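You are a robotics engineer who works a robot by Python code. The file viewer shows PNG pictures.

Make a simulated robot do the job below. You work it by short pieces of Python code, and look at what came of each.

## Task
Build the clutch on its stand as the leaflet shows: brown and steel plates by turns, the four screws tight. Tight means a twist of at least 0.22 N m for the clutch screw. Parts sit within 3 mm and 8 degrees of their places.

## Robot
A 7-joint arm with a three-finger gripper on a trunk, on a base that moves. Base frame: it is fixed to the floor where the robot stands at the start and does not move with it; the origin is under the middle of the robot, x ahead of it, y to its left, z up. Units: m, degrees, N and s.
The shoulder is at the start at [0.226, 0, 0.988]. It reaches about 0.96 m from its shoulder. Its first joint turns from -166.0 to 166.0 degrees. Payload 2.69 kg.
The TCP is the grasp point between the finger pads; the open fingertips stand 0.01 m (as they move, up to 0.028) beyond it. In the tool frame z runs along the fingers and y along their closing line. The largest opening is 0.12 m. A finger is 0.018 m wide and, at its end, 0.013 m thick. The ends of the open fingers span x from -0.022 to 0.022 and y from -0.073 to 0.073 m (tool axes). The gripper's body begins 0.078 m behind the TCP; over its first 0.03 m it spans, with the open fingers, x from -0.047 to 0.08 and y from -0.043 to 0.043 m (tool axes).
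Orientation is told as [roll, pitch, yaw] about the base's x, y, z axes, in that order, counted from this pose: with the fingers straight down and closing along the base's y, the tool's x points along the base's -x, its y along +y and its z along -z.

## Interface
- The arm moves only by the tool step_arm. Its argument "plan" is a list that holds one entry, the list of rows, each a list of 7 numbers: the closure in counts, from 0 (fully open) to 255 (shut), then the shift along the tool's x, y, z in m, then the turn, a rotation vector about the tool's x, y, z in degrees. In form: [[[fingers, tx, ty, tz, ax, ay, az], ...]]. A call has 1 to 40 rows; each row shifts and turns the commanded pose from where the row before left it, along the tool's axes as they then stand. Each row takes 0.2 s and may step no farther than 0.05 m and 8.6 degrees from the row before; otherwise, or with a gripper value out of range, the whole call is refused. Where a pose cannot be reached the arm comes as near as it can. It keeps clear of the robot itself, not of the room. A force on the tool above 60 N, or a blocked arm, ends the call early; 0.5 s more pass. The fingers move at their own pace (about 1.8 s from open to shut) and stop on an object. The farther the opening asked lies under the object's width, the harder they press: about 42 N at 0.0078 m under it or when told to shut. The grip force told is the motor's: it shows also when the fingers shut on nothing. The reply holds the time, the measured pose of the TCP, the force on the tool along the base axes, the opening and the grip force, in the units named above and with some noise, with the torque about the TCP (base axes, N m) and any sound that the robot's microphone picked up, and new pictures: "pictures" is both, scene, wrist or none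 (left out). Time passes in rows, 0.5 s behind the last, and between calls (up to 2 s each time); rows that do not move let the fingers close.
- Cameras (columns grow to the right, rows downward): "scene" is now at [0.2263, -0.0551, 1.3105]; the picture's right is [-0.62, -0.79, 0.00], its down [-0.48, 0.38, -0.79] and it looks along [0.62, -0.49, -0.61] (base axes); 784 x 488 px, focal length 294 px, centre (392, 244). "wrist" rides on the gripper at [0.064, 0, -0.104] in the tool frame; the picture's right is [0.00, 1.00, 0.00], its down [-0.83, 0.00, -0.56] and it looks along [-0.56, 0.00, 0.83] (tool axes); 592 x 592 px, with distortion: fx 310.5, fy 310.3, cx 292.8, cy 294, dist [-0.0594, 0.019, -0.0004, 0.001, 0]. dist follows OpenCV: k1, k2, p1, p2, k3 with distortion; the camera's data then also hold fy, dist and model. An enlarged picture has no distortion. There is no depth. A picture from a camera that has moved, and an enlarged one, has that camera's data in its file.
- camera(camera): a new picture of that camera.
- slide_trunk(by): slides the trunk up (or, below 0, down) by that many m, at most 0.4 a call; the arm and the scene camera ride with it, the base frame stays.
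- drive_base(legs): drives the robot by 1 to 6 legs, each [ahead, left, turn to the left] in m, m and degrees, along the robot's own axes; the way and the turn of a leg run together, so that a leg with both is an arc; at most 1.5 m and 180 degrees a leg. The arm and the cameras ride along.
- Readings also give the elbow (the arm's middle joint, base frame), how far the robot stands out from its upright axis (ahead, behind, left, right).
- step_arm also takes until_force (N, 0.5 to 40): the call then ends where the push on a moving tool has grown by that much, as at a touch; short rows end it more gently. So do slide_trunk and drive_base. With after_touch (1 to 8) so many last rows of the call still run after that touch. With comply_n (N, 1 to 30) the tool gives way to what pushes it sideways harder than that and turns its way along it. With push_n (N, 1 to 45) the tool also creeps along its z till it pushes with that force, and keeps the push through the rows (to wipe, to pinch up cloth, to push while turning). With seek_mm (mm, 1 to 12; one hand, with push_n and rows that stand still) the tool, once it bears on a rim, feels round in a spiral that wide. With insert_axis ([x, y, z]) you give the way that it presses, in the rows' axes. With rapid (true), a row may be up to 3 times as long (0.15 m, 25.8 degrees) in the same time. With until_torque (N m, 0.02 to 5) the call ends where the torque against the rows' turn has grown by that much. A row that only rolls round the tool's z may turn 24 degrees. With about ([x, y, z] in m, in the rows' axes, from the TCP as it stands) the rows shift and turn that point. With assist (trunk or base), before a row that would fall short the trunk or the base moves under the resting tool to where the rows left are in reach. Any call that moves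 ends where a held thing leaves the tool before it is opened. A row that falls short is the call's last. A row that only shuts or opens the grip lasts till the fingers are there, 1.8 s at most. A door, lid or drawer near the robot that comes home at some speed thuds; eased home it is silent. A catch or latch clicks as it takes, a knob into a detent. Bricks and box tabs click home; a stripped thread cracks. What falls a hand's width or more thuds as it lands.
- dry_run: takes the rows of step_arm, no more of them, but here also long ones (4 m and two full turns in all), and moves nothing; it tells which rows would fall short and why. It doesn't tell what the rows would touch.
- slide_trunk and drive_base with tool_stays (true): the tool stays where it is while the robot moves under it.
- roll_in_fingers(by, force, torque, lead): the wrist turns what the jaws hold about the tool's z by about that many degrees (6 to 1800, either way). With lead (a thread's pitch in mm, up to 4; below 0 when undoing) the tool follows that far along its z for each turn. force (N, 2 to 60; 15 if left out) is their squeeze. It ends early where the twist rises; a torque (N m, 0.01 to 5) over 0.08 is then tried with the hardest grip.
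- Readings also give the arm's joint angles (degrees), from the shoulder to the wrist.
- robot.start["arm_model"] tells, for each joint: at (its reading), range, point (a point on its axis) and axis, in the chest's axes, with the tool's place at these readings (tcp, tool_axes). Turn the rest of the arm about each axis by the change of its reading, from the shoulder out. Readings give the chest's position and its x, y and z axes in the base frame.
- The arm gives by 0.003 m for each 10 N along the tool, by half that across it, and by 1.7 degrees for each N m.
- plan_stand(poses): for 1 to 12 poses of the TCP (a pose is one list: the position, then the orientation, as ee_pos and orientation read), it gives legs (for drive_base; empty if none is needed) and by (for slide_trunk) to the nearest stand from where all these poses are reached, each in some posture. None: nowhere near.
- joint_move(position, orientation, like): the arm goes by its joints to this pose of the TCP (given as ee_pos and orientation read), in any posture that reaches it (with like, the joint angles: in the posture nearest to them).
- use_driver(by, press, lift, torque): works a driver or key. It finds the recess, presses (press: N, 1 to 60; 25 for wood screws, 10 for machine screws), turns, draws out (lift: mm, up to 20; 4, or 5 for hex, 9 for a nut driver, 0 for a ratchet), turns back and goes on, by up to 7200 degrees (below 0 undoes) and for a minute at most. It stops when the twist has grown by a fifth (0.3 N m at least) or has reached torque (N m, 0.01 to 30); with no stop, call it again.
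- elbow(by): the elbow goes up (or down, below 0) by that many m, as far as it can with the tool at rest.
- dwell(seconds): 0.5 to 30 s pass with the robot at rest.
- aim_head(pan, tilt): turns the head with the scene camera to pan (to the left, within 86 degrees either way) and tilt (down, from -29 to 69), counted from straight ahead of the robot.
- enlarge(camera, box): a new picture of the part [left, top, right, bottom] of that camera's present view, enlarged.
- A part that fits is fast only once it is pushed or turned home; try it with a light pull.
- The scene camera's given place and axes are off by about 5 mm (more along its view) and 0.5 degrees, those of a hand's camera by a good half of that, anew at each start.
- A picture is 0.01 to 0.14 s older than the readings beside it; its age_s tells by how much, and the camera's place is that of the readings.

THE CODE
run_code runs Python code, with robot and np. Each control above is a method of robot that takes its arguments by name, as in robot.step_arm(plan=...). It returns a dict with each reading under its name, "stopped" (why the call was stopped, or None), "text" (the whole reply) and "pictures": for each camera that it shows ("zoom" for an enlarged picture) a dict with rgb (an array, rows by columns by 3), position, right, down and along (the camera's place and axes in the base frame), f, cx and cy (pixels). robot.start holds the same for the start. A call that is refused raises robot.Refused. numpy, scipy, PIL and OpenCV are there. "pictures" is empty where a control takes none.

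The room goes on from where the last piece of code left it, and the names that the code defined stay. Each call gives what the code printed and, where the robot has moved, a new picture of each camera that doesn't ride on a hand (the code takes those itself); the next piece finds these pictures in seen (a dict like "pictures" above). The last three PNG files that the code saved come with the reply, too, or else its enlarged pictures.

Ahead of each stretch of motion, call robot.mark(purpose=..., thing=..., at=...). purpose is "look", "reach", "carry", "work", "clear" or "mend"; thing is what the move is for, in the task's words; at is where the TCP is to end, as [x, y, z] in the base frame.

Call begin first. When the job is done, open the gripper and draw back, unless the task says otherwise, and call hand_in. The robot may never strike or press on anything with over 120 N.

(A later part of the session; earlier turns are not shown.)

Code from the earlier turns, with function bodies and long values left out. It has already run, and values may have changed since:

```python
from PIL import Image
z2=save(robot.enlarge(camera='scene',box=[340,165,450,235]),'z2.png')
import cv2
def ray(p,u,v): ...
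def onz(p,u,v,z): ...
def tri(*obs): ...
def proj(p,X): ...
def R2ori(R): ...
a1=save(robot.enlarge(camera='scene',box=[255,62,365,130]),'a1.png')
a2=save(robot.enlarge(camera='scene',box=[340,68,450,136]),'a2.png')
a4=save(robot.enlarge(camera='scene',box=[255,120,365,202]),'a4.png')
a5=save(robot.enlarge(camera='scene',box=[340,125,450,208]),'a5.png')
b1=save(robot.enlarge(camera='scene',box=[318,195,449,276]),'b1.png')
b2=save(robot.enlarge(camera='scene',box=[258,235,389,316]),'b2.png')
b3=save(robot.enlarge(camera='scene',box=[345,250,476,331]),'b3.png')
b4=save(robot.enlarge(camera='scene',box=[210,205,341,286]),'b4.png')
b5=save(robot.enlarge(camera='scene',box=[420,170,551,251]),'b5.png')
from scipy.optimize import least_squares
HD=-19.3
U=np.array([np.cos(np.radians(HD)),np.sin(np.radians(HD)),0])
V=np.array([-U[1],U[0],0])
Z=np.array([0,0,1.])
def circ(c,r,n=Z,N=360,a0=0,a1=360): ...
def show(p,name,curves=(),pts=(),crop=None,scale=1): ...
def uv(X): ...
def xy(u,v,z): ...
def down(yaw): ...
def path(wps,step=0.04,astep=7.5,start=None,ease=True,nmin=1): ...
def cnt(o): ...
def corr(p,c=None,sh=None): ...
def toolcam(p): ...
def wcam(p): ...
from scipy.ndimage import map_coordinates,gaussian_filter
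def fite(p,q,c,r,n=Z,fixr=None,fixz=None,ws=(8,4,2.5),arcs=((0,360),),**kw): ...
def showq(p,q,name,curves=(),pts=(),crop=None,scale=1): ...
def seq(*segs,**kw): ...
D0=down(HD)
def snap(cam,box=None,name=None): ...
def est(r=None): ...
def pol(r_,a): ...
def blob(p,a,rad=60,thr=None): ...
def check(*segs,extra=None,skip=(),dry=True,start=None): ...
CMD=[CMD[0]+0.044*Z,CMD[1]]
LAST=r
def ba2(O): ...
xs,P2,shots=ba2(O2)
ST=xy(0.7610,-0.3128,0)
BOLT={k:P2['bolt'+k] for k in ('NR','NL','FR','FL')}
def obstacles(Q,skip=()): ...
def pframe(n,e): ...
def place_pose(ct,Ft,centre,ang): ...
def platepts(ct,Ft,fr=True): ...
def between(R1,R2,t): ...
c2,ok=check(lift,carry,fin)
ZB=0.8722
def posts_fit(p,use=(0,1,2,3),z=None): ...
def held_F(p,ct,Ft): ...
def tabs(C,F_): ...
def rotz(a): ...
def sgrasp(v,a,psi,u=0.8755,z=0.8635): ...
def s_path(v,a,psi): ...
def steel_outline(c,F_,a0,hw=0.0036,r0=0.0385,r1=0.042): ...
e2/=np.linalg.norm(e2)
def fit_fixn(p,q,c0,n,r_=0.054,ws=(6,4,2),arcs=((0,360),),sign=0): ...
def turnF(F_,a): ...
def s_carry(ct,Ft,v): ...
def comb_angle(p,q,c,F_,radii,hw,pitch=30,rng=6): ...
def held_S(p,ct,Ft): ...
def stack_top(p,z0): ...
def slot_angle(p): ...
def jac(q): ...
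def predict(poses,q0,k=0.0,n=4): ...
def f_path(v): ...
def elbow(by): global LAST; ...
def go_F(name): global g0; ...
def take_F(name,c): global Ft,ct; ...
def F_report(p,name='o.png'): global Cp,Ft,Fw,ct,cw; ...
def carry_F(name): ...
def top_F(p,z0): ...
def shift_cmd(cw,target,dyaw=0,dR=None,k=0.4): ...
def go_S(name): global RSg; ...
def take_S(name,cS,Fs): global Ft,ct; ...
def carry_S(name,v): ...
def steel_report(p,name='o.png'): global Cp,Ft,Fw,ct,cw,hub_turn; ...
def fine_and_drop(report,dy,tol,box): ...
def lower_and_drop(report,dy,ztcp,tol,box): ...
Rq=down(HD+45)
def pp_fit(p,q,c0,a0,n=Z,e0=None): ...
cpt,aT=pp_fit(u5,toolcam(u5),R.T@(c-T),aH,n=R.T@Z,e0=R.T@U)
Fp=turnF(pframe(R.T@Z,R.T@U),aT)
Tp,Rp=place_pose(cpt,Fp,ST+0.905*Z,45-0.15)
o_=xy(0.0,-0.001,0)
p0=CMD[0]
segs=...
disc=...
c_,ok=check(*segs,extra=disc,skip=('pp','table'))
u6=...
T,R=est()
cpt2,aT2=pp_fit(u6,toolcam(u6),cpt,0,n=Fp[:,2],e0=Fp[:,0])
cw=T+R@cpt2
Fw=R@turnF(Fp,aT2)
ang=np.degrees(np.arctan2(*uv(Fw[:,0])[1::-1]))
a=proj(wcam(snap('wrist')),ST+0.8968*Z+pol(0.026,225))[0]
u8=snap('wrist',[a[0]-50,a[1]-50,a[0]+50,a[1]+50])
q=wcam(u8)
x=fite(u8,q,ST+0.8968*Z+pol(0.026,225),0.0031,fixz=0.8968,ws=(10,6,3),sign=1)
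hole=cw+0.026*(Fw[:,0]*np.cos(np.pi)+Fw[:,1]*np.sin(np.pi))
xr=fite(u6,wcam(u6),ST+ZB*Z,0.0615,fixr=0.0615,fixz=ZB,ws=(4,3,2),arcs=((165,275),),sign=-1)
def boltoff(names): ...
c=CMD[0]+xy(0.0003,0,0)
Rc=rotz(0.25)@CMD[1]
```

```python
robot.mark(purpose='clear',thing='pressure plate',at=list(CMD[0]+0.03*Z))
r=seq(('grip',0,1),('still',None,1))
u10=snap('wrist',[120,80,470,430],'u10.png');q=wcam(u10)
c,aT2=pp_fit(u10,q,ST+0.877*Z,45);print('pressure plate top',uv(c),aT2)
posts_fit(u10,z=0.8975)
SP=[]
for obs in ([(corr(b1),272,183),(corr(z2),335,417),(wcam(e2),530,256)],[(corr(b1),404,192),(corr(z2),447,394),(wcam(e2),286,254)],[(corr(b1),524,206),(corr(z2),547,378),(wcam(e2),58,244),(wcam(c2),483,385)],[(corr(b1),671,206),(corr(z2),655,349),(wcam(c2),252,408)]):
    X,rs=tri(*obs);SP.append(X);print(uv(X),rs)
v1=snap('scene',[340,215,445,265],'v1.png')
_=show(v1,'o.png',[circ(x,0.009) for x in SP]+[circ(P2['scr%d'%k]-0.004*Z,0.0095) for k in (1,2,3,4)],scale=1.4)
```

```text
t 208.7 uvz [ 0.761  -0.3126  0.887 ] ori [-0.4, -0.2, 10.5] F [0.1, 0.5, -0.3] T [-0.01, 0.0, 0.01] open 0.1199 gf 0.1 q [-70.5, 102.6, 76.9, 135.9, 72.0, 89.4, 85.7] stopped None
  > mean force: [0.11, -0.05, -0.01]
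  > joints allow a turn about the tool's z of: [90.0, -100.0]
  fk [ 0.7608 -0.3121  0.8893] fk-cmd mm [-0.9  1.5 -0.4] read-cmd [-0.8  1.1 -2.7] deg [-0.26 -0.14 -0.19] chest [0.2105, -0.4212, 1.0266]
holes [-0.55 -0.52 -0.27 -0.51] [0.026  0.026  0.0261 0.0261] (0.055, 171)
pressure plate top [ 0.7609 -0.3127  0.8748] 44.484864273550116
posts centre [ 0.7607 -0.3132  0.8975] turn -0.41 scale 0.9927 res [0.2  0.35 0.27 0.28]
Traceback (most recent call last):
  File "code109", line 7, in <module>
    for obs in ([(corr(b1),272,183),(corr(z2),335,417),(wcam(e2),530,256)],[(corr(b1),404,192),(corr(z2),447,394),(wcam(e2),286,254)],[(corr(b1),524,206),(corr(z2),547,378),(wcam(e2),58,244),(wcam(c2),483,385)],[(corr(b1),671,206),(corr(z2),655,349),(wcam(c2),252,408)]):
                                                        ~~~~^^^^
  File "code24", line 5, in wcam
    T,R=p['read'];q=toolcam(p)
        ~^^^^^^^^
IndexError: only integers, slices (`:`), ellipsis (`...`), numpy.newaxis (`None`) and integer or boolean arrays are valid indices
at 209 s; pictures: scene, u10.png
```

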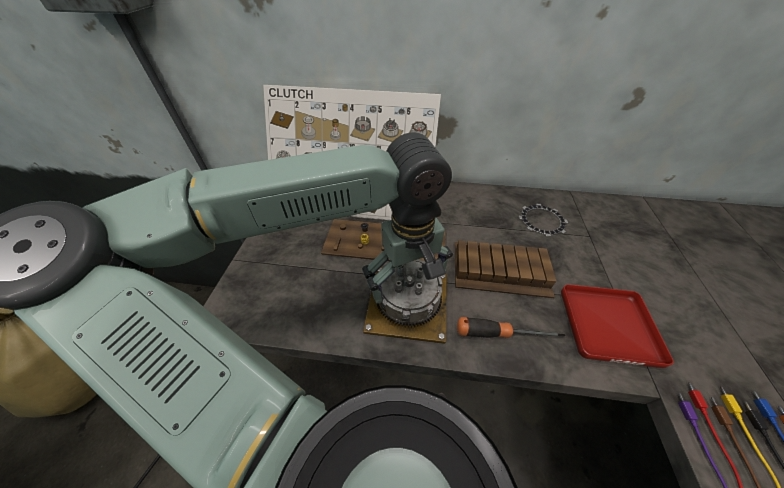

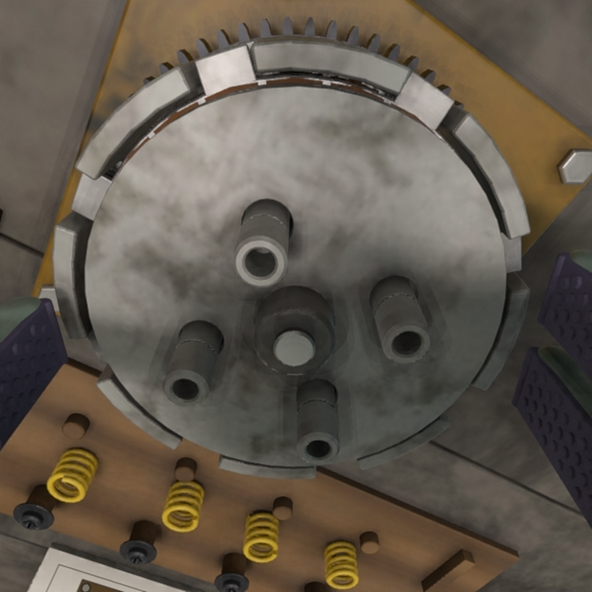

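```python
sA=snap('scene',name='sA.png')
qA=corr(sA)
for k in range(4):
    print(proj(qA,xy(0.91,-0.19-0.055*k,0.82)), proj(qA,xy(0.9503,-0.1876-0.0558*k,0.8274)))
```

```text
[[362.5337 238.5198]] [[364.5299 224.4508]]
[[385.3613 240.7336]] [[387.0164 226.5399]]
[[408.4885 242.9764]] [[409.7934 228.6561]]
[[431.9212 245.2489]] [[432.8665 230.7998]]
at 209 s; pictures: sA.png
```

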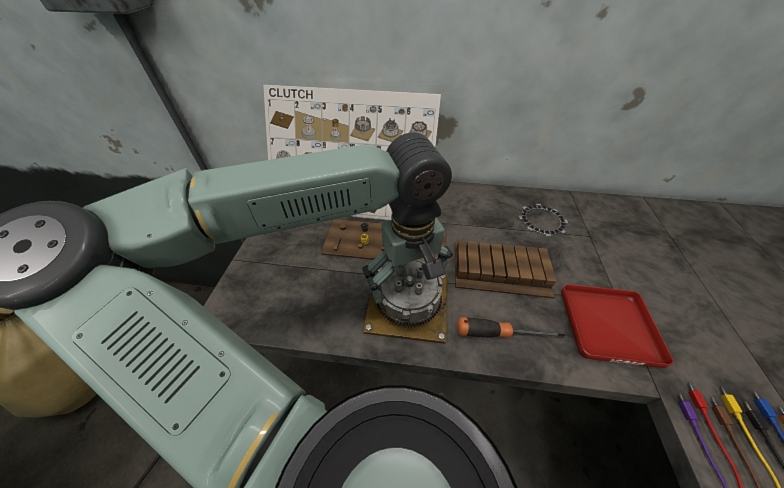

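```python
for n in ['b1','z2','u10','u9','z1','z3','z4','z5','z6','a1','a2','a3','a4','a5','a6','b2','b3','b4','b5']:
    o=globals()[n]
    print(n, type(o), (o['rgb'].shape, np.round(o['position'],3), o.get('f')) if isinstance(o,dict) and 'rgb' in o else '')
Image.fromarray(b1['rgb']).save('b1.png');Image.fromarray(z2['rgb']).save('z2.png');Image.fromarray(u10['rgb']).save('u10.png')
```

```text
b1 <class 'dict'> ((488, 784, 3), array([ 0.319, -0.448,  1.295]), 1756.6)
z2 <class 'dict'> ((488, 784, 3), array([ 0.226, -0.055,  1.31 ]), 2046.2)
u10 <class 'dict'> ((592, 592, 3), array([ 0.551, -0.558,  0.992]), 506.2)
u9 <class 'dict'> ((592, 592, 3), array([ 0.551, -0.558,  0.993]), 506.2)
z1 <class 'dict'> ((488, 784, 3), array([ 0.226, -0.055,  1.31 ]), 821.8)
z3 <class 'dict'> ((592, 592, 3), array([ 0.199, -0.428,  1.148]), 637.1)
z4 <class 'dict'> ((488, 784, 3), array([ 0.226, -0.055,  1.31 ]), 716.2)
z5 <class 'dict'> ((488, 784, 3), array([ 0.226, -0.055,  1.31 ]), 1909.8)
z6 <class 'dict'> ((488, 784, 3), array([ 0.226, -0.055,  1.31 ]), 1768.3)
a1 <class 'dict'> ((488, 784, 3), array([ 0.319, -0.448,  1.295]), 2092.0)
a2 <class 'dict'> ((488, 784, 3), array([ 0.319, -0.448,  1.295]), 2092.0)
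a3 <class 'dict'> ((488, 784, 3), array([ 0.319, -0.448,  1.295]), 954.9)
a4 <class 'dict'> ((488, 784, 3), array([ 0.319, -0.448,  1.295]), 1746.8)
a5 <class 'dict'> ((488, 784, 3), array([ 0.319, -0.448,  1.295]), 1725.7)
a6 <class 'dict'> ((488, 784, 3), array([ 0.319, -0.448,  1.295]), 3255.3)
b2 <class 'dict'> ((488, 784, 3), array([ 0.319, -0.448,  1.295]), 1756.6)
b3 <class 'dict'> ((488, 784, 3), array([ 0.319, -0.448,  1.295]), 1756.6)
b4 <class 'dict'> ((488, 784, 3), array([ 0.319, -0.448,  1.295]), 1756.6)
b5 <class 'dict'> ((488, 784, 3), array([ 0.319, -0.448,  1.295]), 1756.6)
at 209 s; pictures: b1.png, z2.png, u10.png
```

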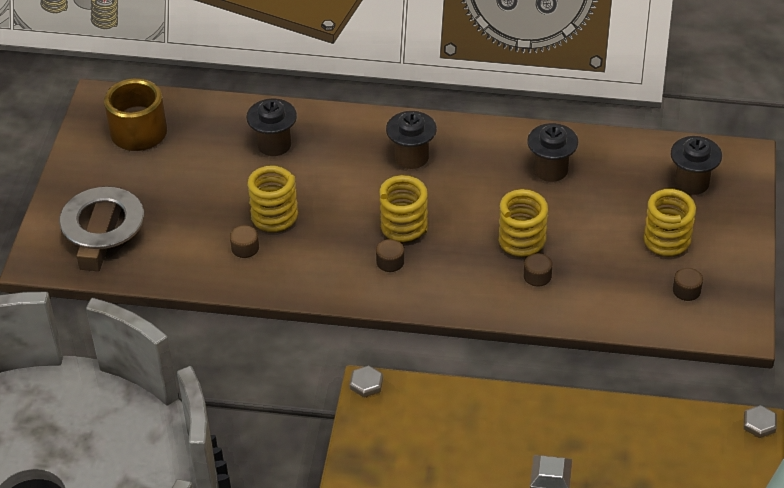

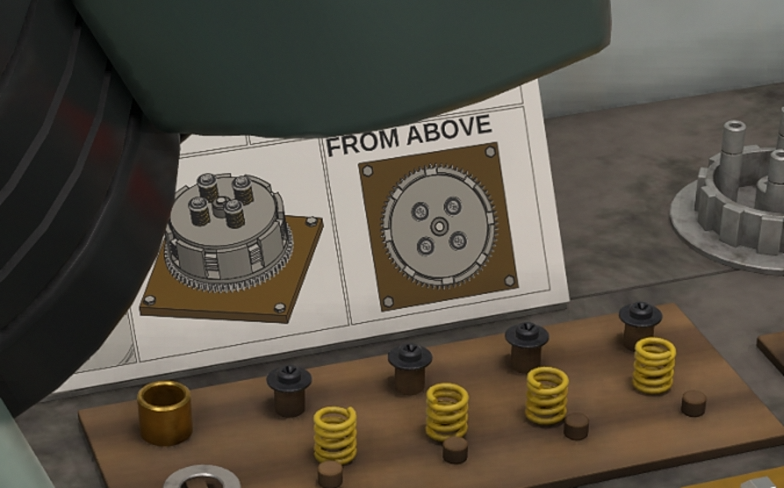

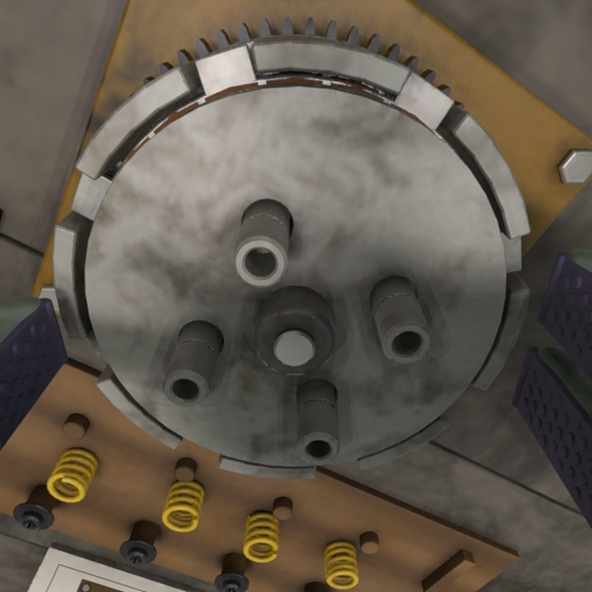

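```python
pk1=[(272,183),(404,192),(524,206),(671,206)];pk2=[(335,417),(447,394),(547,378),(655,349)]
SP=[]
for pa,pb in zip(pk1,pk2):
    X,res_=tri((corr(b1),*pa),(corr(z2),*pb));SP.append(X);print(uv(X),res_)
mos=np.concatenate([np.concatenate([a1['rgb'],a2['rgb']],1),np.concatenate([a4['rgb'],a5['rgb']],1)],0)
Image.fromarray(mos).save('mosA.png')
mos=np.concatenate([np.concatenate([b2['rgb'],b3['rgb']],1),np.concatenate([b4['rgb'],b5['rgb']],1)],0)
Image.fromarray(mos).save('mosB.png')
```

```text
[ 0.9101 -0.1954  0.8263] [0.0002, 0.0002]
[ 0.9109 -0.2459  0.8269] [0.0, 0.0]
[ 0.9096 -0.2915  0.8266] [0.0002, 0.0002]
[ 0.9169 -0.3462  0.8262] [0.0004, 0.0004]
at 209 s; pictures: mosA.png, mosB.png
```

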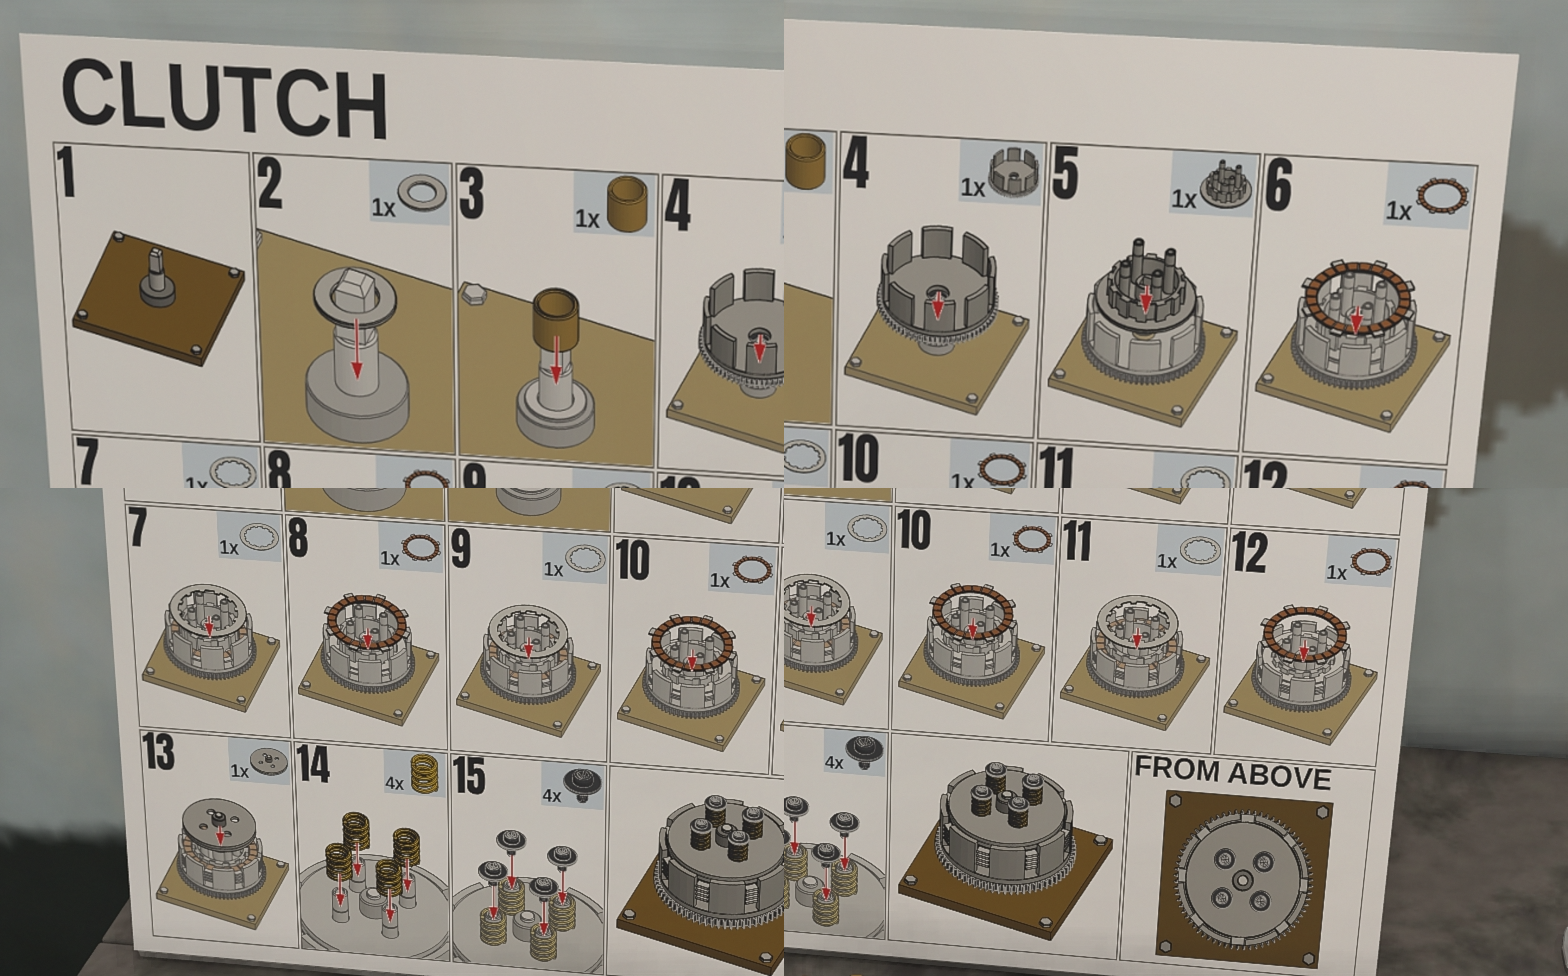

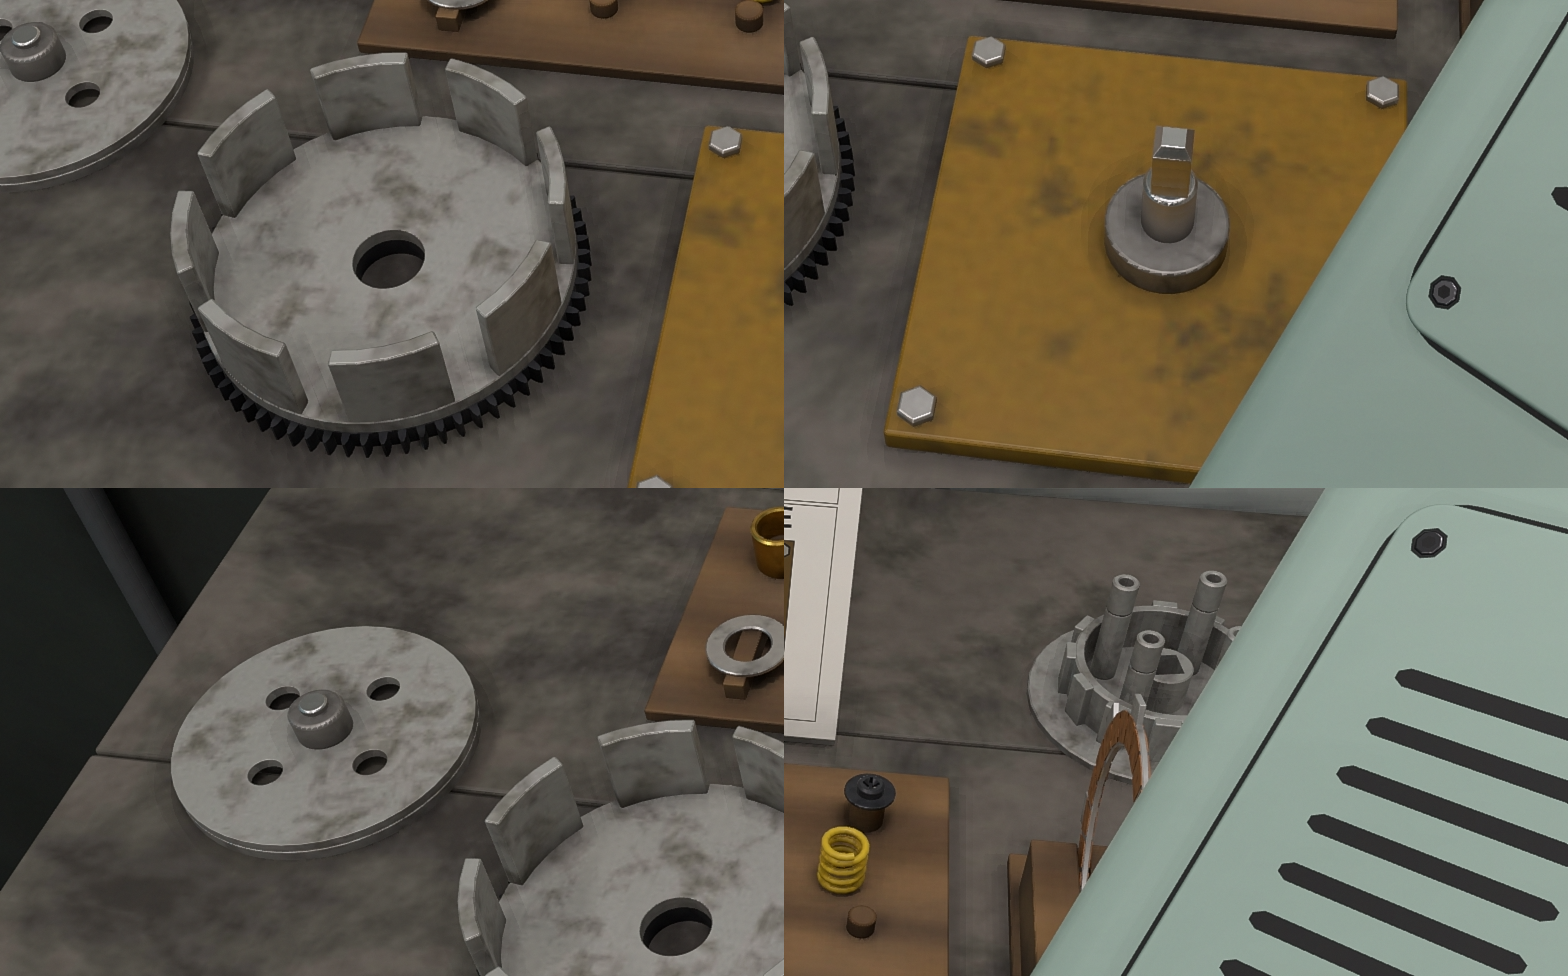

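```python
v1=snap('wrist',name='v1.png')
qv=wcam(v1)
pp_=proj(qv,np.array(SP));print(pp_)
x0,y0=pp_.min(0)-25;x1,y1=pp_.max(0)+25
v2=snap('wrist',box=[int(pp_[0][0]-50),int(pp_[0][1]-50),int(pp_[0][0]+50),int(pp_[0][1]+50)],name='v2.png')
im=cv2.resize(b1['rgb'][90:280,230:460],None,fx=4,fy=4,interpolation=cv2.INTER_CUBIC);Image.fromarray(im).save('b1z.png')
print(uv(P2['ppknob']), [uv(P2['scr%d'%k]) for k in (1,2,3,4)])
print(LAST['text'])
```

```text
[[322.8239 423.6848]
 [273.0995 407.2184]
 [224.6491 388.0694]
 [157.0977 368.8687]]
[0.8397 0.0154 0.8203] [array([ 0.9501, -0.1876,  0.8278]), array([ 0.9505, -0.2432,  0.8274]), array([ 0.9503, -0.299 ,  0.8273]), array([ 0.9503, -0.355 ,  0.8272])]
clock: 208.7
ee_pos: [0.6149, -0.5465, 0.887]
orientation: [-0.4, -0.2, 10.5]
wrist_force: [0.1, 0.5, -0.3]
mean force: [0.11, -0.05, -0.01]
wrist_torque: [-0.01, 0.0, 0.01]
opening: 0.1199
gripper_force: 0.1
joint angles: [-70.5, 102.6, 76.9, 135.9, 72.0, 89.4, 85.7]
elbow: [0.5415, -0.1918, 1.1141]
joints allow a turn about the tool's z of: [90.0, -100.0]
trunk travel left (down, up): [-0.603, 0.01]
robot x, y, heading: [0.0904, -0.3859, -16.9]
stands out: [0.597, 0.306, 0.384, 0.306]
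chest position: [0.2105, -0.4212, 1.0266]
chest axes: [[0.9564, -0.292, 0.0001], [0.292, 0.9564, -0.0001], [-0.0001, 0.0001, 1.0]]
head pan, tilt: [5.0, 48.0]
at 209 s; pictures: v1.png, v2.png, b1z.png
```

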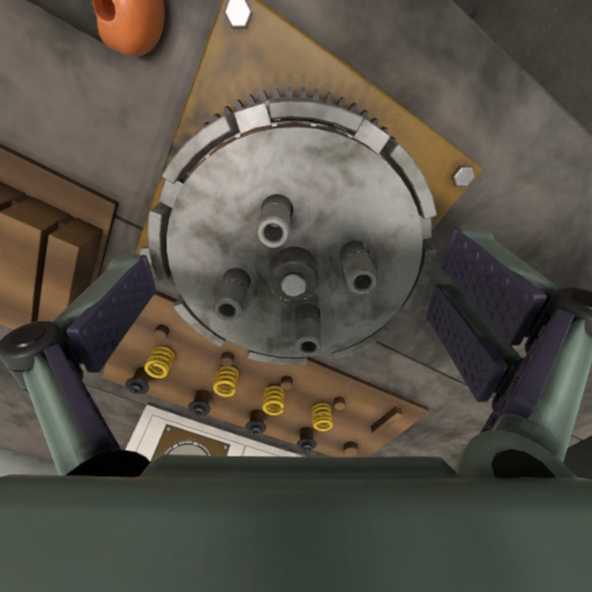

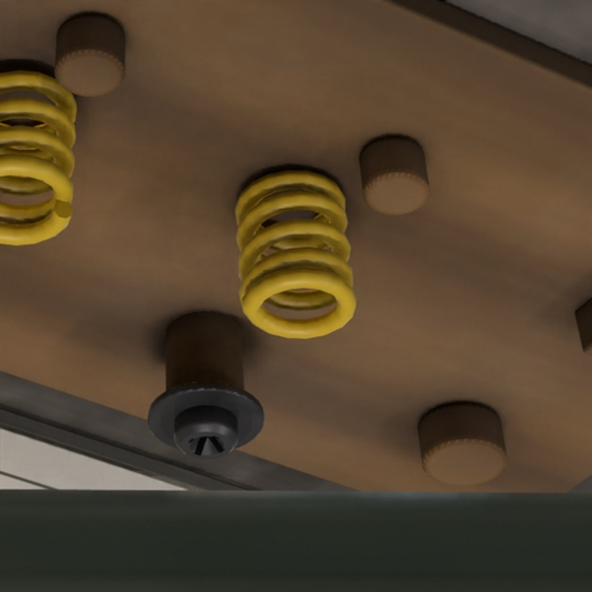

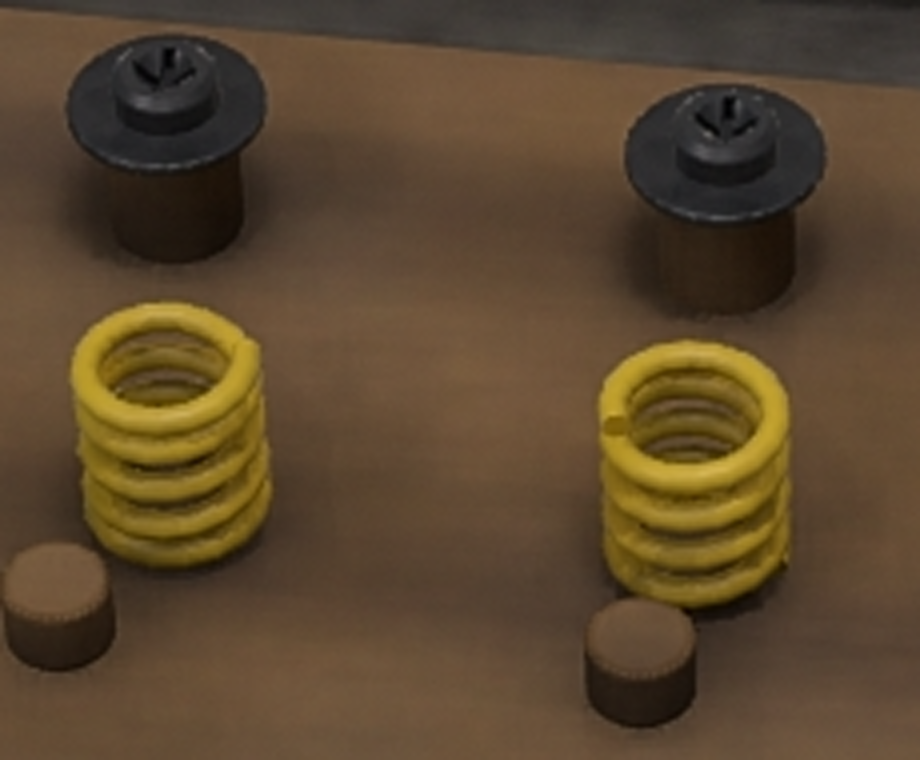

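```python
from scipy.spatial import ConvexHull
from scipy import ndimage as ndi
def ymask(p,thr=None):
    im=gaussian_filter(p['rgb'].astype(float),(0.7,0.7,0))
    R_,G_,B_=im[...,0],im[...,1],im[...,2]
    return (G_-B_)/(G_+B_+8), G_/(R_+1)
def spring_hull(q,c,n,Rm,rw,H):
    # c = bottom centre
    e1=np.cross(n,[0.3,0.9,0.1]);e1/=np.linalg.norm(e1);e2=np.cross(n,e1)
    a=np.linspace(0,2*np.pi,72,endpoint=False);b=np.linspace(0,2*np.pi,16,endpoint=False)
    A,B=np.meshgrid(a,b);A=A.ravel();B=B.ravel()
    rad=(Rm+rw*np.cos(B))[:,None]*(np.cos(A)[:,None]*e1+np.sin(A)[:,None]*e2)
    P_=np.concatenate([c+rad+(rw+rw*np.sin(B))[:,None]*n,c+rad+(H-rw+rw*np.sin(B))[:,None]*n])
    return proj(q,P_)
def spring_mask(p,q,c,n=Z,grow=0.004):
    s_,g_=ymask(p);m=(s_>0.42)&(g_>0.72)
    roi=np.zeros(m.shape,np.uint8);hp=spring_hull(q,c-grow*n,n,0.0078+grow,0.0015,0.021+2*grow)
    cv2.fillConvexPoly(roi,cv2.convexHull(np.round(hp).astype(np.int32)),1)
    m=ndi.binary_opening(m&(roi>0),iterations=1)
    lab,k=ndi.label(ndi.binary_closing(m,iterations=2));sz=ndi.sum(m,lab,range(1,k+1))
    return m&np.isin(lab,1+np.where(sz>0.1*max(sz))[0])
DIRS=np.stack([np.cos(np.linspace(0,2*np.pi,48,endpoint=False)),np.sin(np.linspace(0,2*np.pi,48,endpoint=False))],1)
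def spring_fit(p,q,c,free=(0,1),Rm=0.0077,rw=0.0015,H=0.021,n=Z,name=None,axes=None):
    axes=np.array([U,V,Z]) if axes is None else axes
    x=np.array([0,0,0,Rm,rw,H],float)
    for it in range(2):
        m=spring_mask(p,q,c+x[:3]@axes,n,0.004 if it==0 else 0.002);yy,xx=np.nonzero(m);sup=(np.stack([xx,yy],1)@DIRS.T).max(0)+0.4
        def res(y):
            x2=x.copy();x2[list(free)]=y
            return (spring_hull(q,c+x2[:3]@axes,n,*x2[3:])@DIRS.T).max(0)-sup
        s=least_squares(res,x[list(free)],x_scale=.001,loss='soft_l1',f_scale=1.0);x[list(free)]=s.x
    cc=c+x[:3]@axes
    if name:
        im=p['rgb'].copy();hp=spring_hull(q,cc,n,*x[3:]);cv2.polylines(im,[np.round(cv2.convexHull(hp.astype(np.float32))*16).astype(np.int32)],True,(255,0,0),1,cv2.LINE_AA,4)
        im[m&~ndi.binary_erosion(m)]=(0,255,255);Image.fromarray(im).save(name)
    return cc,np.round(x[3:]*1000,2),round(float(np.sqrt((s.fun**2).mean())),2)
ZBD=0.807
c_=SP[0].copy();c_[2]=ZBD
o=spring_fit(v2,wcam(v2),c_,free=(0,1,3,5),name='f1.png');print(uv(o[0]),o[1:])
for k in range(4):
    c_=SP[k].copy();c_[2]=ZBD
    for p_,q_ in ((b1,corr(b1)),(z2,corr(z2)),(u10,wcam(u10))):
        o=spring_fit(p_,q_,c_,free=(0,1,3,5),name='f2.png' if p_ is b1 else None);print(k,uv(o[0]),o[1:])
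# knob pin top
o_,d_=ray(wcam(u10),294,349)
tt=np.linspace(0.05,0.2,3000);X=o_+tt[:,None]*d_;i=np.argmin(np.linalg.norm((X-ST)[:,:2],axis=1));print('pin',uv(X[i]))
```

```text
[ 0.9127 -0.1936  0.807 ] (array([ 7.55,  1.5 , 19.31]), 1.07)
0 [ 0.9106 -0.1949  0.807 ] (array([ 7.3 ,  1.5 , 19.57]), 0.52)
0 [ 0.9105 -0.1953  0.807 ] (array([ 7.52,  1.5 , 19.5 ]), 0.81)
0 [ 0.9116 -0.1946  0.807 ] (array([ 7.26,  1.5 , 19.41]), 0.5)
1 [ 0.9122 -0.2452  0.807 ] (array([ 7.48,  1.5 , 19.18]), 0.32)
1 [ 0.9121 -0.2462  0.807 ] (array([ 7.46,  1.5 , 19.15]), 0.59)
1 [ 0.9134 -0.245   0.807 ] (array([ 7.4 ,  1.5 , 19.45]), 0.49)
2 [ 0.91   -0.2911  0.807 ] (array([ 7.25,  1.5 , 20.06]), 0.43)
2 [ 0.9098 -0.2917  0.807 ] (array([ 7.22,  1.5 , 20.11]), 0.74)
2 [ 0.9115 -0.2911  0.807 ] (array([ 7.53,  1.5 , 19.3 ]), 0.42)
3 [ 0.9176 -0.3461  0.807 ] (array([ 7.41,  1.5 , 19.62]), 0.33)
3 [ 0.9171 -0.3464  0.807 ] (array([ 7.3 ,  1.5 , 20.23]), 0.79)
3 [ 0.9184 -0.3469  0.807 ] (array([ 7.45,  1.5 , 20.25]), 0.56)
pin [ 0.761  -0.3127  0.8893]
at 209 s; pictures: f1.png, f2.png
```

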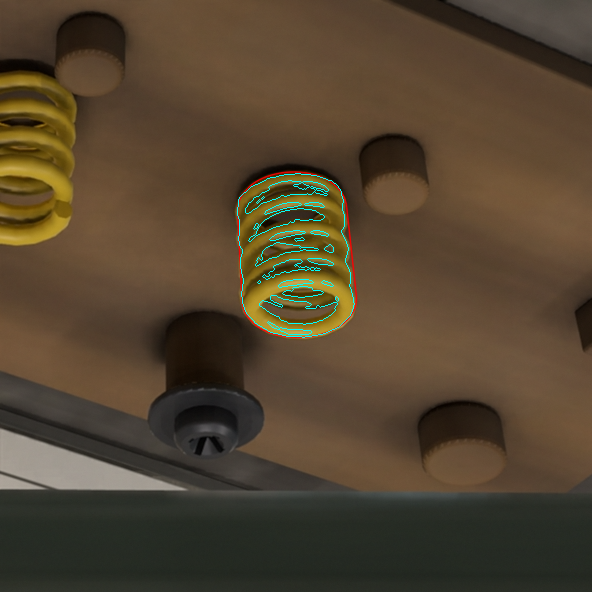

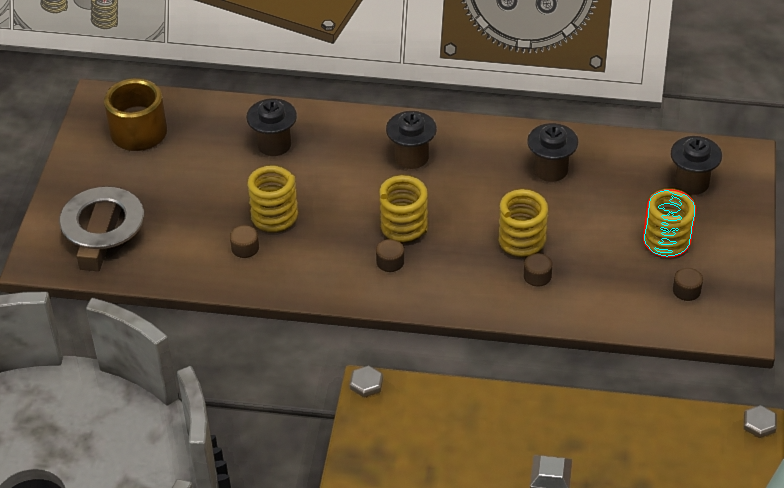

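```python
SPR=[xy(0.9108,-0.1949,ZBD),xy(0.9124,-0.2454,ZBD),xy(0.9103,-0.2913,ZBD),xy(0.9176,-0.3463,ZBD)]
print(list(obstacles(np.zeros((1,3))).keys()))
print(uv(CMD[0]))
c0=uv(CMD[0])
GS=cnt(0.032)
segs=[([(xy(c0[0],c0[1],0.925),CMD[1])],0,0.03),
      ([(xy(0.80,-0.283,0.945),down(HD+18)),(xy(0.885,-0.213,0.925),down(HD+3)),(xy(0.9108,-0.1949,0.872),D0)],GS,0.035)]
segs=[([(xy(c0[0]+0.002,c0[1]+0.001,0.922),CMD[1]),(xy(0.80,-0.283,0.945),down(HD+18)),(xy(0.885,-0.213,0.925),down(HD+3)),(xy(0.9108,-0.1949,0.872),D0)],lambda f:0 if f<1.0 else GS,0.032)]
check(*segs,skip=('pp',))
ps,fr=path(segs[0][0],0.032)
for p_,o_ in zip(ps,predict(ps,LAST['joint angles'])): print(uv(p_[0]),np.round(o_[0]),o_[1])
```

```text
['table', 'basket', 'posts', 'board', 'block', 'rackbase', 'driver', 'tray', 'leaflet', 'pp']
[ 0.7618 -0.3136  0.8897]
10 rows; clearance mm [(-8.7, 'posts', 1), (13.9, 'basket', 0), (16.5, 'board', 9), (45.5, 'table', 9)] every row is in reach
[ 0.7622 -0.3134  0.9065] [-70. 104.  74. 134.  69.  91.  86.] [ 0.5755 -0.0034  1.1224]
[ 0.7699 -0.3079  0.9316] [-70. 105.  71. 131.  67.  94.  91.] [ 0.5747 -0.0051  1.1289]
[ 0.7914 -0.2901  0.9436] [-70. 104.  71. 127.  67.  97. 101.] [ 0.5764 -0.0043  1.1239]
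[ 0.8149 -0.2706  0.9443] [-69. 102.  72. 122.  70.  98. 111.] [ 0.5799 -0.0033  1.1153]
[ 0.8382 -0.2511  0.9409] [-69. 101.  73. 118.  72.  99. 119.] [ 0.5842 -0.0031  1.1071]
[ 0.8613 -0.2318  0.9351] [-68. 100.  75. 113.  74. 100. 127.] [ 0.5898 -0.0038  1.099 ]
[ 0.884  -0.2137  0.9256] [-67.  99.  76. 108.  77. 100. 135.] [ 0.597  -0.0054  1.0901]
[ 0.9003 -0.2019  0.9032] [-66.  97.  79. 106.  80.  99. 140.] [ 0.6025 -0.0059  1.0774]
[ 0.9079 -0.1967  0.8822] [-66.  95.  81. 105.  82.  97. 142.] [ 0.6051 -0.0057  1.0663]
[ 0.9108 -0.1949  0.872 ] [-65.  95.  82. 104.  83.  97. 143.] [ 0.6061 -0.0056  1.0611]
at 209 s; pictures: scene
```

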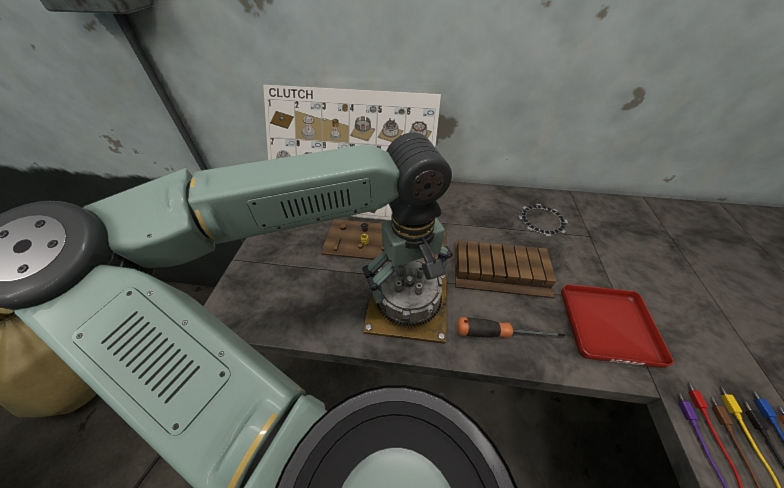

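```python
segs=[([(xy(c0[0]+0.001,c0[1]+0.0005,0.922),CMD[1]),(xy(0.80,-0.283,0.945),down(HD+18)),(xy(0.885,-0.213,0.925),down(HD+3)),(xy(0.9108,-0.1949,0.870),D0)],lambda f:0 if f<1.6 else GS,0.030)]
cl,ok=check(*segs,skip=('pp',))
if cl>8 and ok:
    robot.mark(purpose='reach',thing='spring',at=xy(0.9108,-0.1949,0.845).tolist())
    seq(*segs)
    v3=snap('wrist',name='v3.png')
    pc=proj(wcam(v3),SPR[0]+0.01*Z)[0]
    v4=snap('wrist',box=[int(pc[0]-70),int(pc[1]-70),int(pc[0]+70),int(pc[1]+70)])
    o=spring_fit(v4,wcam(v4),SPR[0],free=(0,1,3,5),name='f1.png');print(uv(o[0]),o[1:],'TCP',uv(est()[0]))
```

```text
11 rows; clearance mm [(9.9, 'posts', 2), (13.4, 'basket', 0), (14.5, 'board', 10), (43.5, 'table', 10)] every row is in reach
t 211.3 uvz [ 0.9125 -0.1943  0.867 ] ori [-0.3, -0.1, -19.4] F [-0.5, -0.2, -0.5] T [-0.02, 0.01, -0.02] open 0.0316 gf 0.0 q [-66.0, 97.5, 84.4, 104.4, 81.1, 93.3, 143.3] stopped None
  > joints allow a turn about the tool's z of: [30.0, -320.0]
  fk [ 0.9114 -0.1941  0.8684] fk-cmd mm [ 0.6  0.8 -1.6] read-cmd [ 1.7  0.6 -3. ] deg [-0.31  0.07 -0.02] chest [0.2108, -0.4219, 1.026]
[ 0.9113 -0.1953  0.807 ] (array([ 7.79,  1.5 , 18.37]), 1.2) TCP [ 0.9115 -0.1941  0.8682]
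at 211 s; pictures: scene, v3.png, f1.png
```

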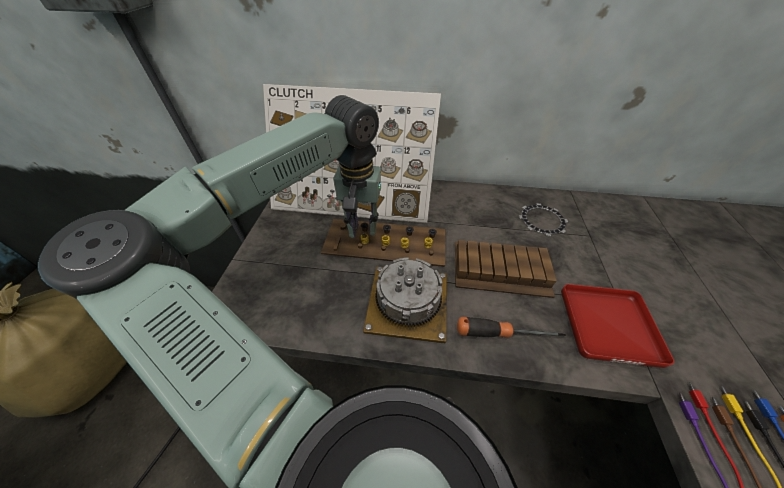

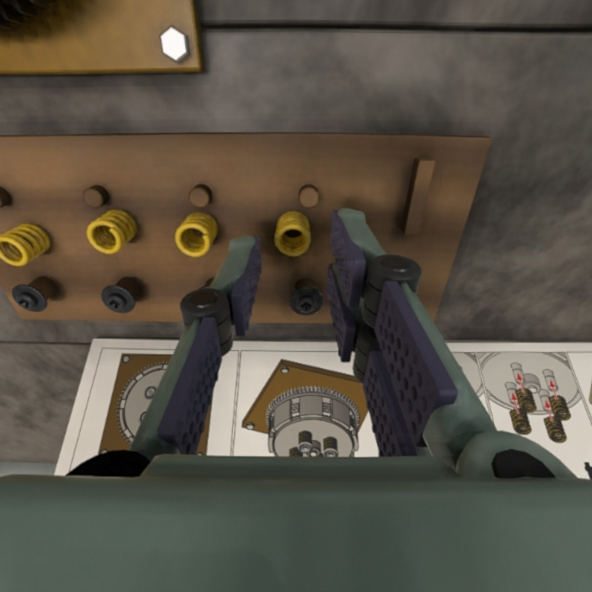

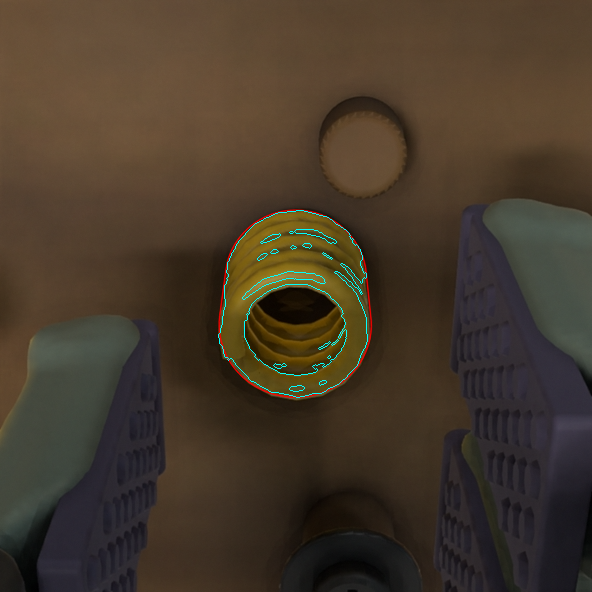

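```python
q_=wcam(v3)
pg=[onz(q_,*a,0.8137) for a in [(309,197),(199,196),(96,196)]];print([uv(x) for x in pg])
tg=xy(0.9110,-0.1957,0.846)
cm=tg+0.5*(CMD[0]-est()[0]);print(uv(cm))
robot.mark(purpose='reach',thing='spring',at=tg.tolist())
seq(([(cm,D0)],None,0.012),('grip',cnt(0.0125),3))
v5=snap('wrist',box=[200,170,390,360],name='v5.png')
```

```text
[array([ 0.8929, -0.1871,  0.8137]), array([ 0.8925, -0.2431,  0.8137]), array([ 0.8922, -0.2972,  0.8137])]
[ 0.9106 -0.1961  0.8469]
t 213.6 uvz [ 0.9117 -0.1968  0.8457] ori [-0.3, -0.2, -19.4] F [0.5, 0.2, -0.6] T [0.02, 0.0, 0.01] open 0.0182 gf 23.5 q [-66.0, 95.9, 86.5, 105.3, 83.2, 91.5, 142.8] stopped None
  > mean force: [-0.05, 0.14, 0.04]
  > joints allow a turn about the tool's z of: [30.0, -320.0]
  fk [ 0.9111 -0.1962  0.8452] fk-cmd mm [ 0.5 -0.1 -1.7] read-cmd [ 1.1 -0.7 -1.2] deg [-0.35 -0.02 -0.06] chest [0.2107, -0.4219, 1.026]
at 214 s; pictures: scene, v5.png
```

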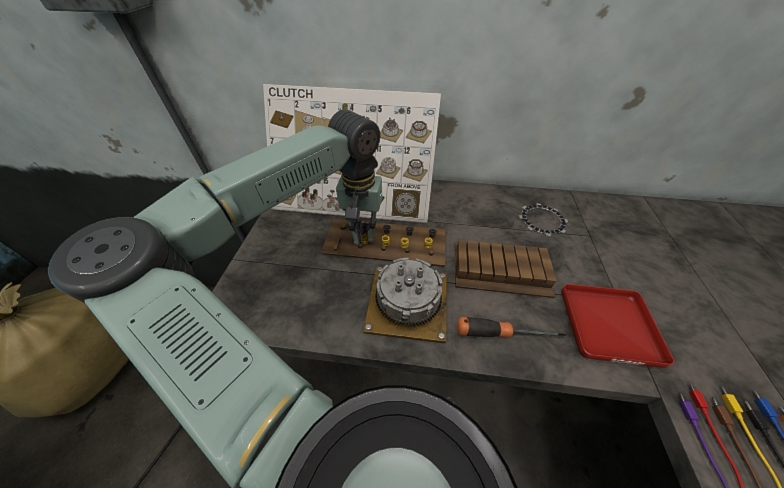

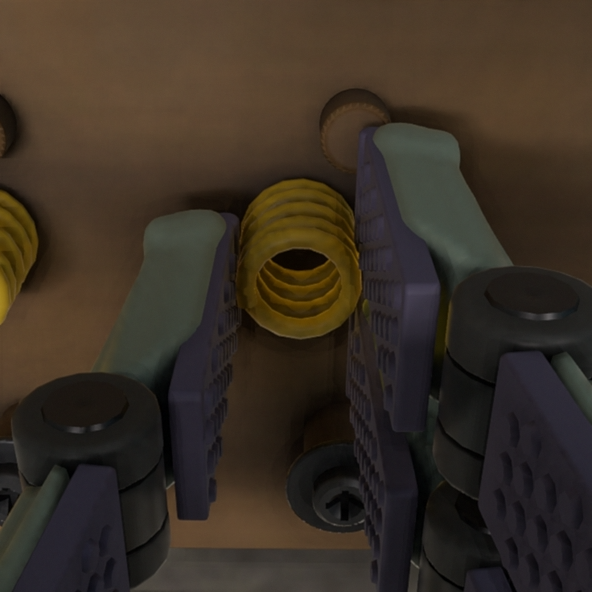

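```python
def held_spring(p,zb,free=(0,1),name='f1.png'):
    q=toolcam(p)
    o=spring_fit(p,q,np.array([0,0.0004,zb]),free=free,Rm=0.0076,H=0.0195,n=np.array([0,0,-1.]),axes=np.eye(3),name=name)
    print('spring bottom in tool mm',np.round(o[0]*1000,2),o[1:]);return o[0]
zb=est()[0][2]-ZBD
held_spring(v5,zb,free=(0,1,3,5));held_spring(v5,zb,free=(0,1,2));sb=held_spring(v5,zb)
POST={a:ST+pol(0.026,a) for a in (45,135,225,315)}
print({a:uv(POST[a]) for a in POST})
```

```text
spring bottom in tool mm [ 1.37  0.81 38.28] (array([ 7.05,  1.5 , 21.23]), 1.44)
spring bottom in tool mm [ 0.06  0.82 39.88] (array([ 7.6,  1.5, 19.5]), 1.81)
spring bottom in tool mm [ 0.83  0.81 38.28] (array([ 7.6,  1.5, 19.5]), 2.1)
{45: array([ 0.7794, -0.2944,  0.    ]), 135: array([ 0.7426, -0.2944,  0.    ]), 225: array([ 0.7426, -0.3312,  0.    ]), 315: array([ 0.7794, -0.3312,  0.    ])}
at 214 s; pictures: f1.png
```

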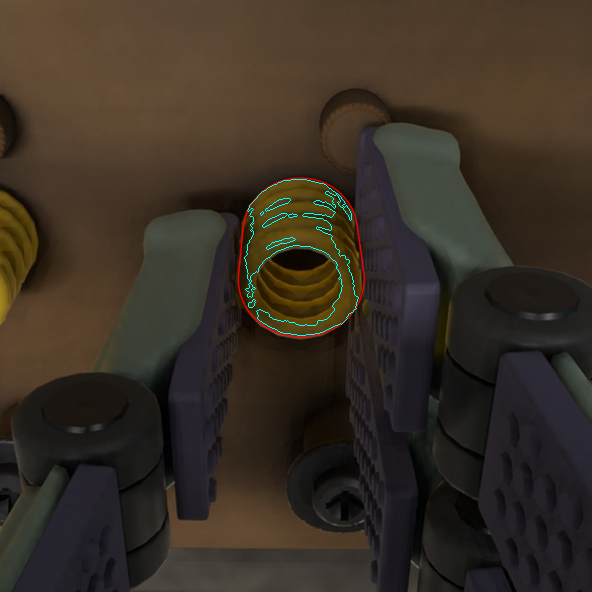

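```python
def spring_pts(sb): return np.concatenate([np.stack([sb[0]+0.009*np.cos(a_),sb[1]+0.009*np.sin(a_),np.full(len(a_),z_)],1) for a_ in [np.linspace(0,2*np.pi,16)] for z_ in (sb[2],sb[2]-0.01)])
def carry_spring(a,sb,R=D0,gap=0.004,go=True):
    c0=uv(CMD[0]);tg=POST[a]+(0.897+gap)*Z-R@sb;t=uv(tg)
    cm=tg-np.array(xy(-0.0005,0.0003,0));m=uv(cm)
    d=np.array([m[0]-c0[0],m[1]-c0[1]]);L=np.linalg.norm(d);d/=L
    wp=[(xy(c0[0]-0.001,c0[1],c0[2]+0.028),CMD[1]),(xy(*(c0[:2]+d*0.05),0.935),between(CMD[1],R,0.4)),(xy(*(m[:2]-d*0.035),m[2]+0.013),R),(xy(m[0],m[1],m[2]+0.004),R)]
    segs=[(wp,None,0.028),([(cm,R)],None,0.004)]
    cl,ok=check(*segs,extra=spring_pts(sb)-np.array([0,0,0.0]),skip=('pp','board','table'))
    if go and ok and cl>1:
        robot.mark(purpose='carry',thing='spring',at=(tg-0.021*Z).tolist());seq(*segs)
    return tg
sb=np.array([0.0003,0.0007,0.039])
tg=carry_spring(135,sb)
v6=snap('wrist',box=[180,130,440,390],name='v6.png')
C_,an=posts_fit(v6,use=(2,3))
T,R=est();print('spring bottom',uv(T+R@sb),'post',uv(C_+pol(0.026,135)))
showq(v6,wcam(v6),'f2.png',[circ(C_+pol(0.026,a),0.0052) for a in (45,135,225,315)]);
```

```text
14 rows; clearance mm [(4.3, 'posts', 13), (28.8, 'basket', 13), (73.4, 'leaflet', 0), (123.4, 'driver', 13)] every row is in reach
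t 216.7 uvz [ 0.7435 -0.2928  0.9398] ori [-0.3, -0.1, -19.4] F [-0.5, 0.2, -0.2] T [0.0, -0.02, 0.01] open 0.0182 gf 23.9 q [-75.4, 104.2, 67.9, 135.3, 64.3, 94.4, 118.7] stopped None
  > joints allow a turn about the tool's z of: [60.0, -50.0]
  fk [ 0.7432 -0.293   0.9396] fk-cmd mm [-0.2  2.4 -0.4] read-cmd [ 0.1  2.6 -0.2] deg [-0.31 -0.03 -0.14] chest [0.2114, -0.4215, 1.0279]
posts centre [ 0.7608 -0.3128  0.8958] turn 0.63 scale 0.9671 res [0.64 0.64]
spring bottom [ 0.743  -0.2925  0.9006] post [ 0.7424 -0.2944  0.8958]
at 217 s; pictures: scene, v6.png, f2.png
```

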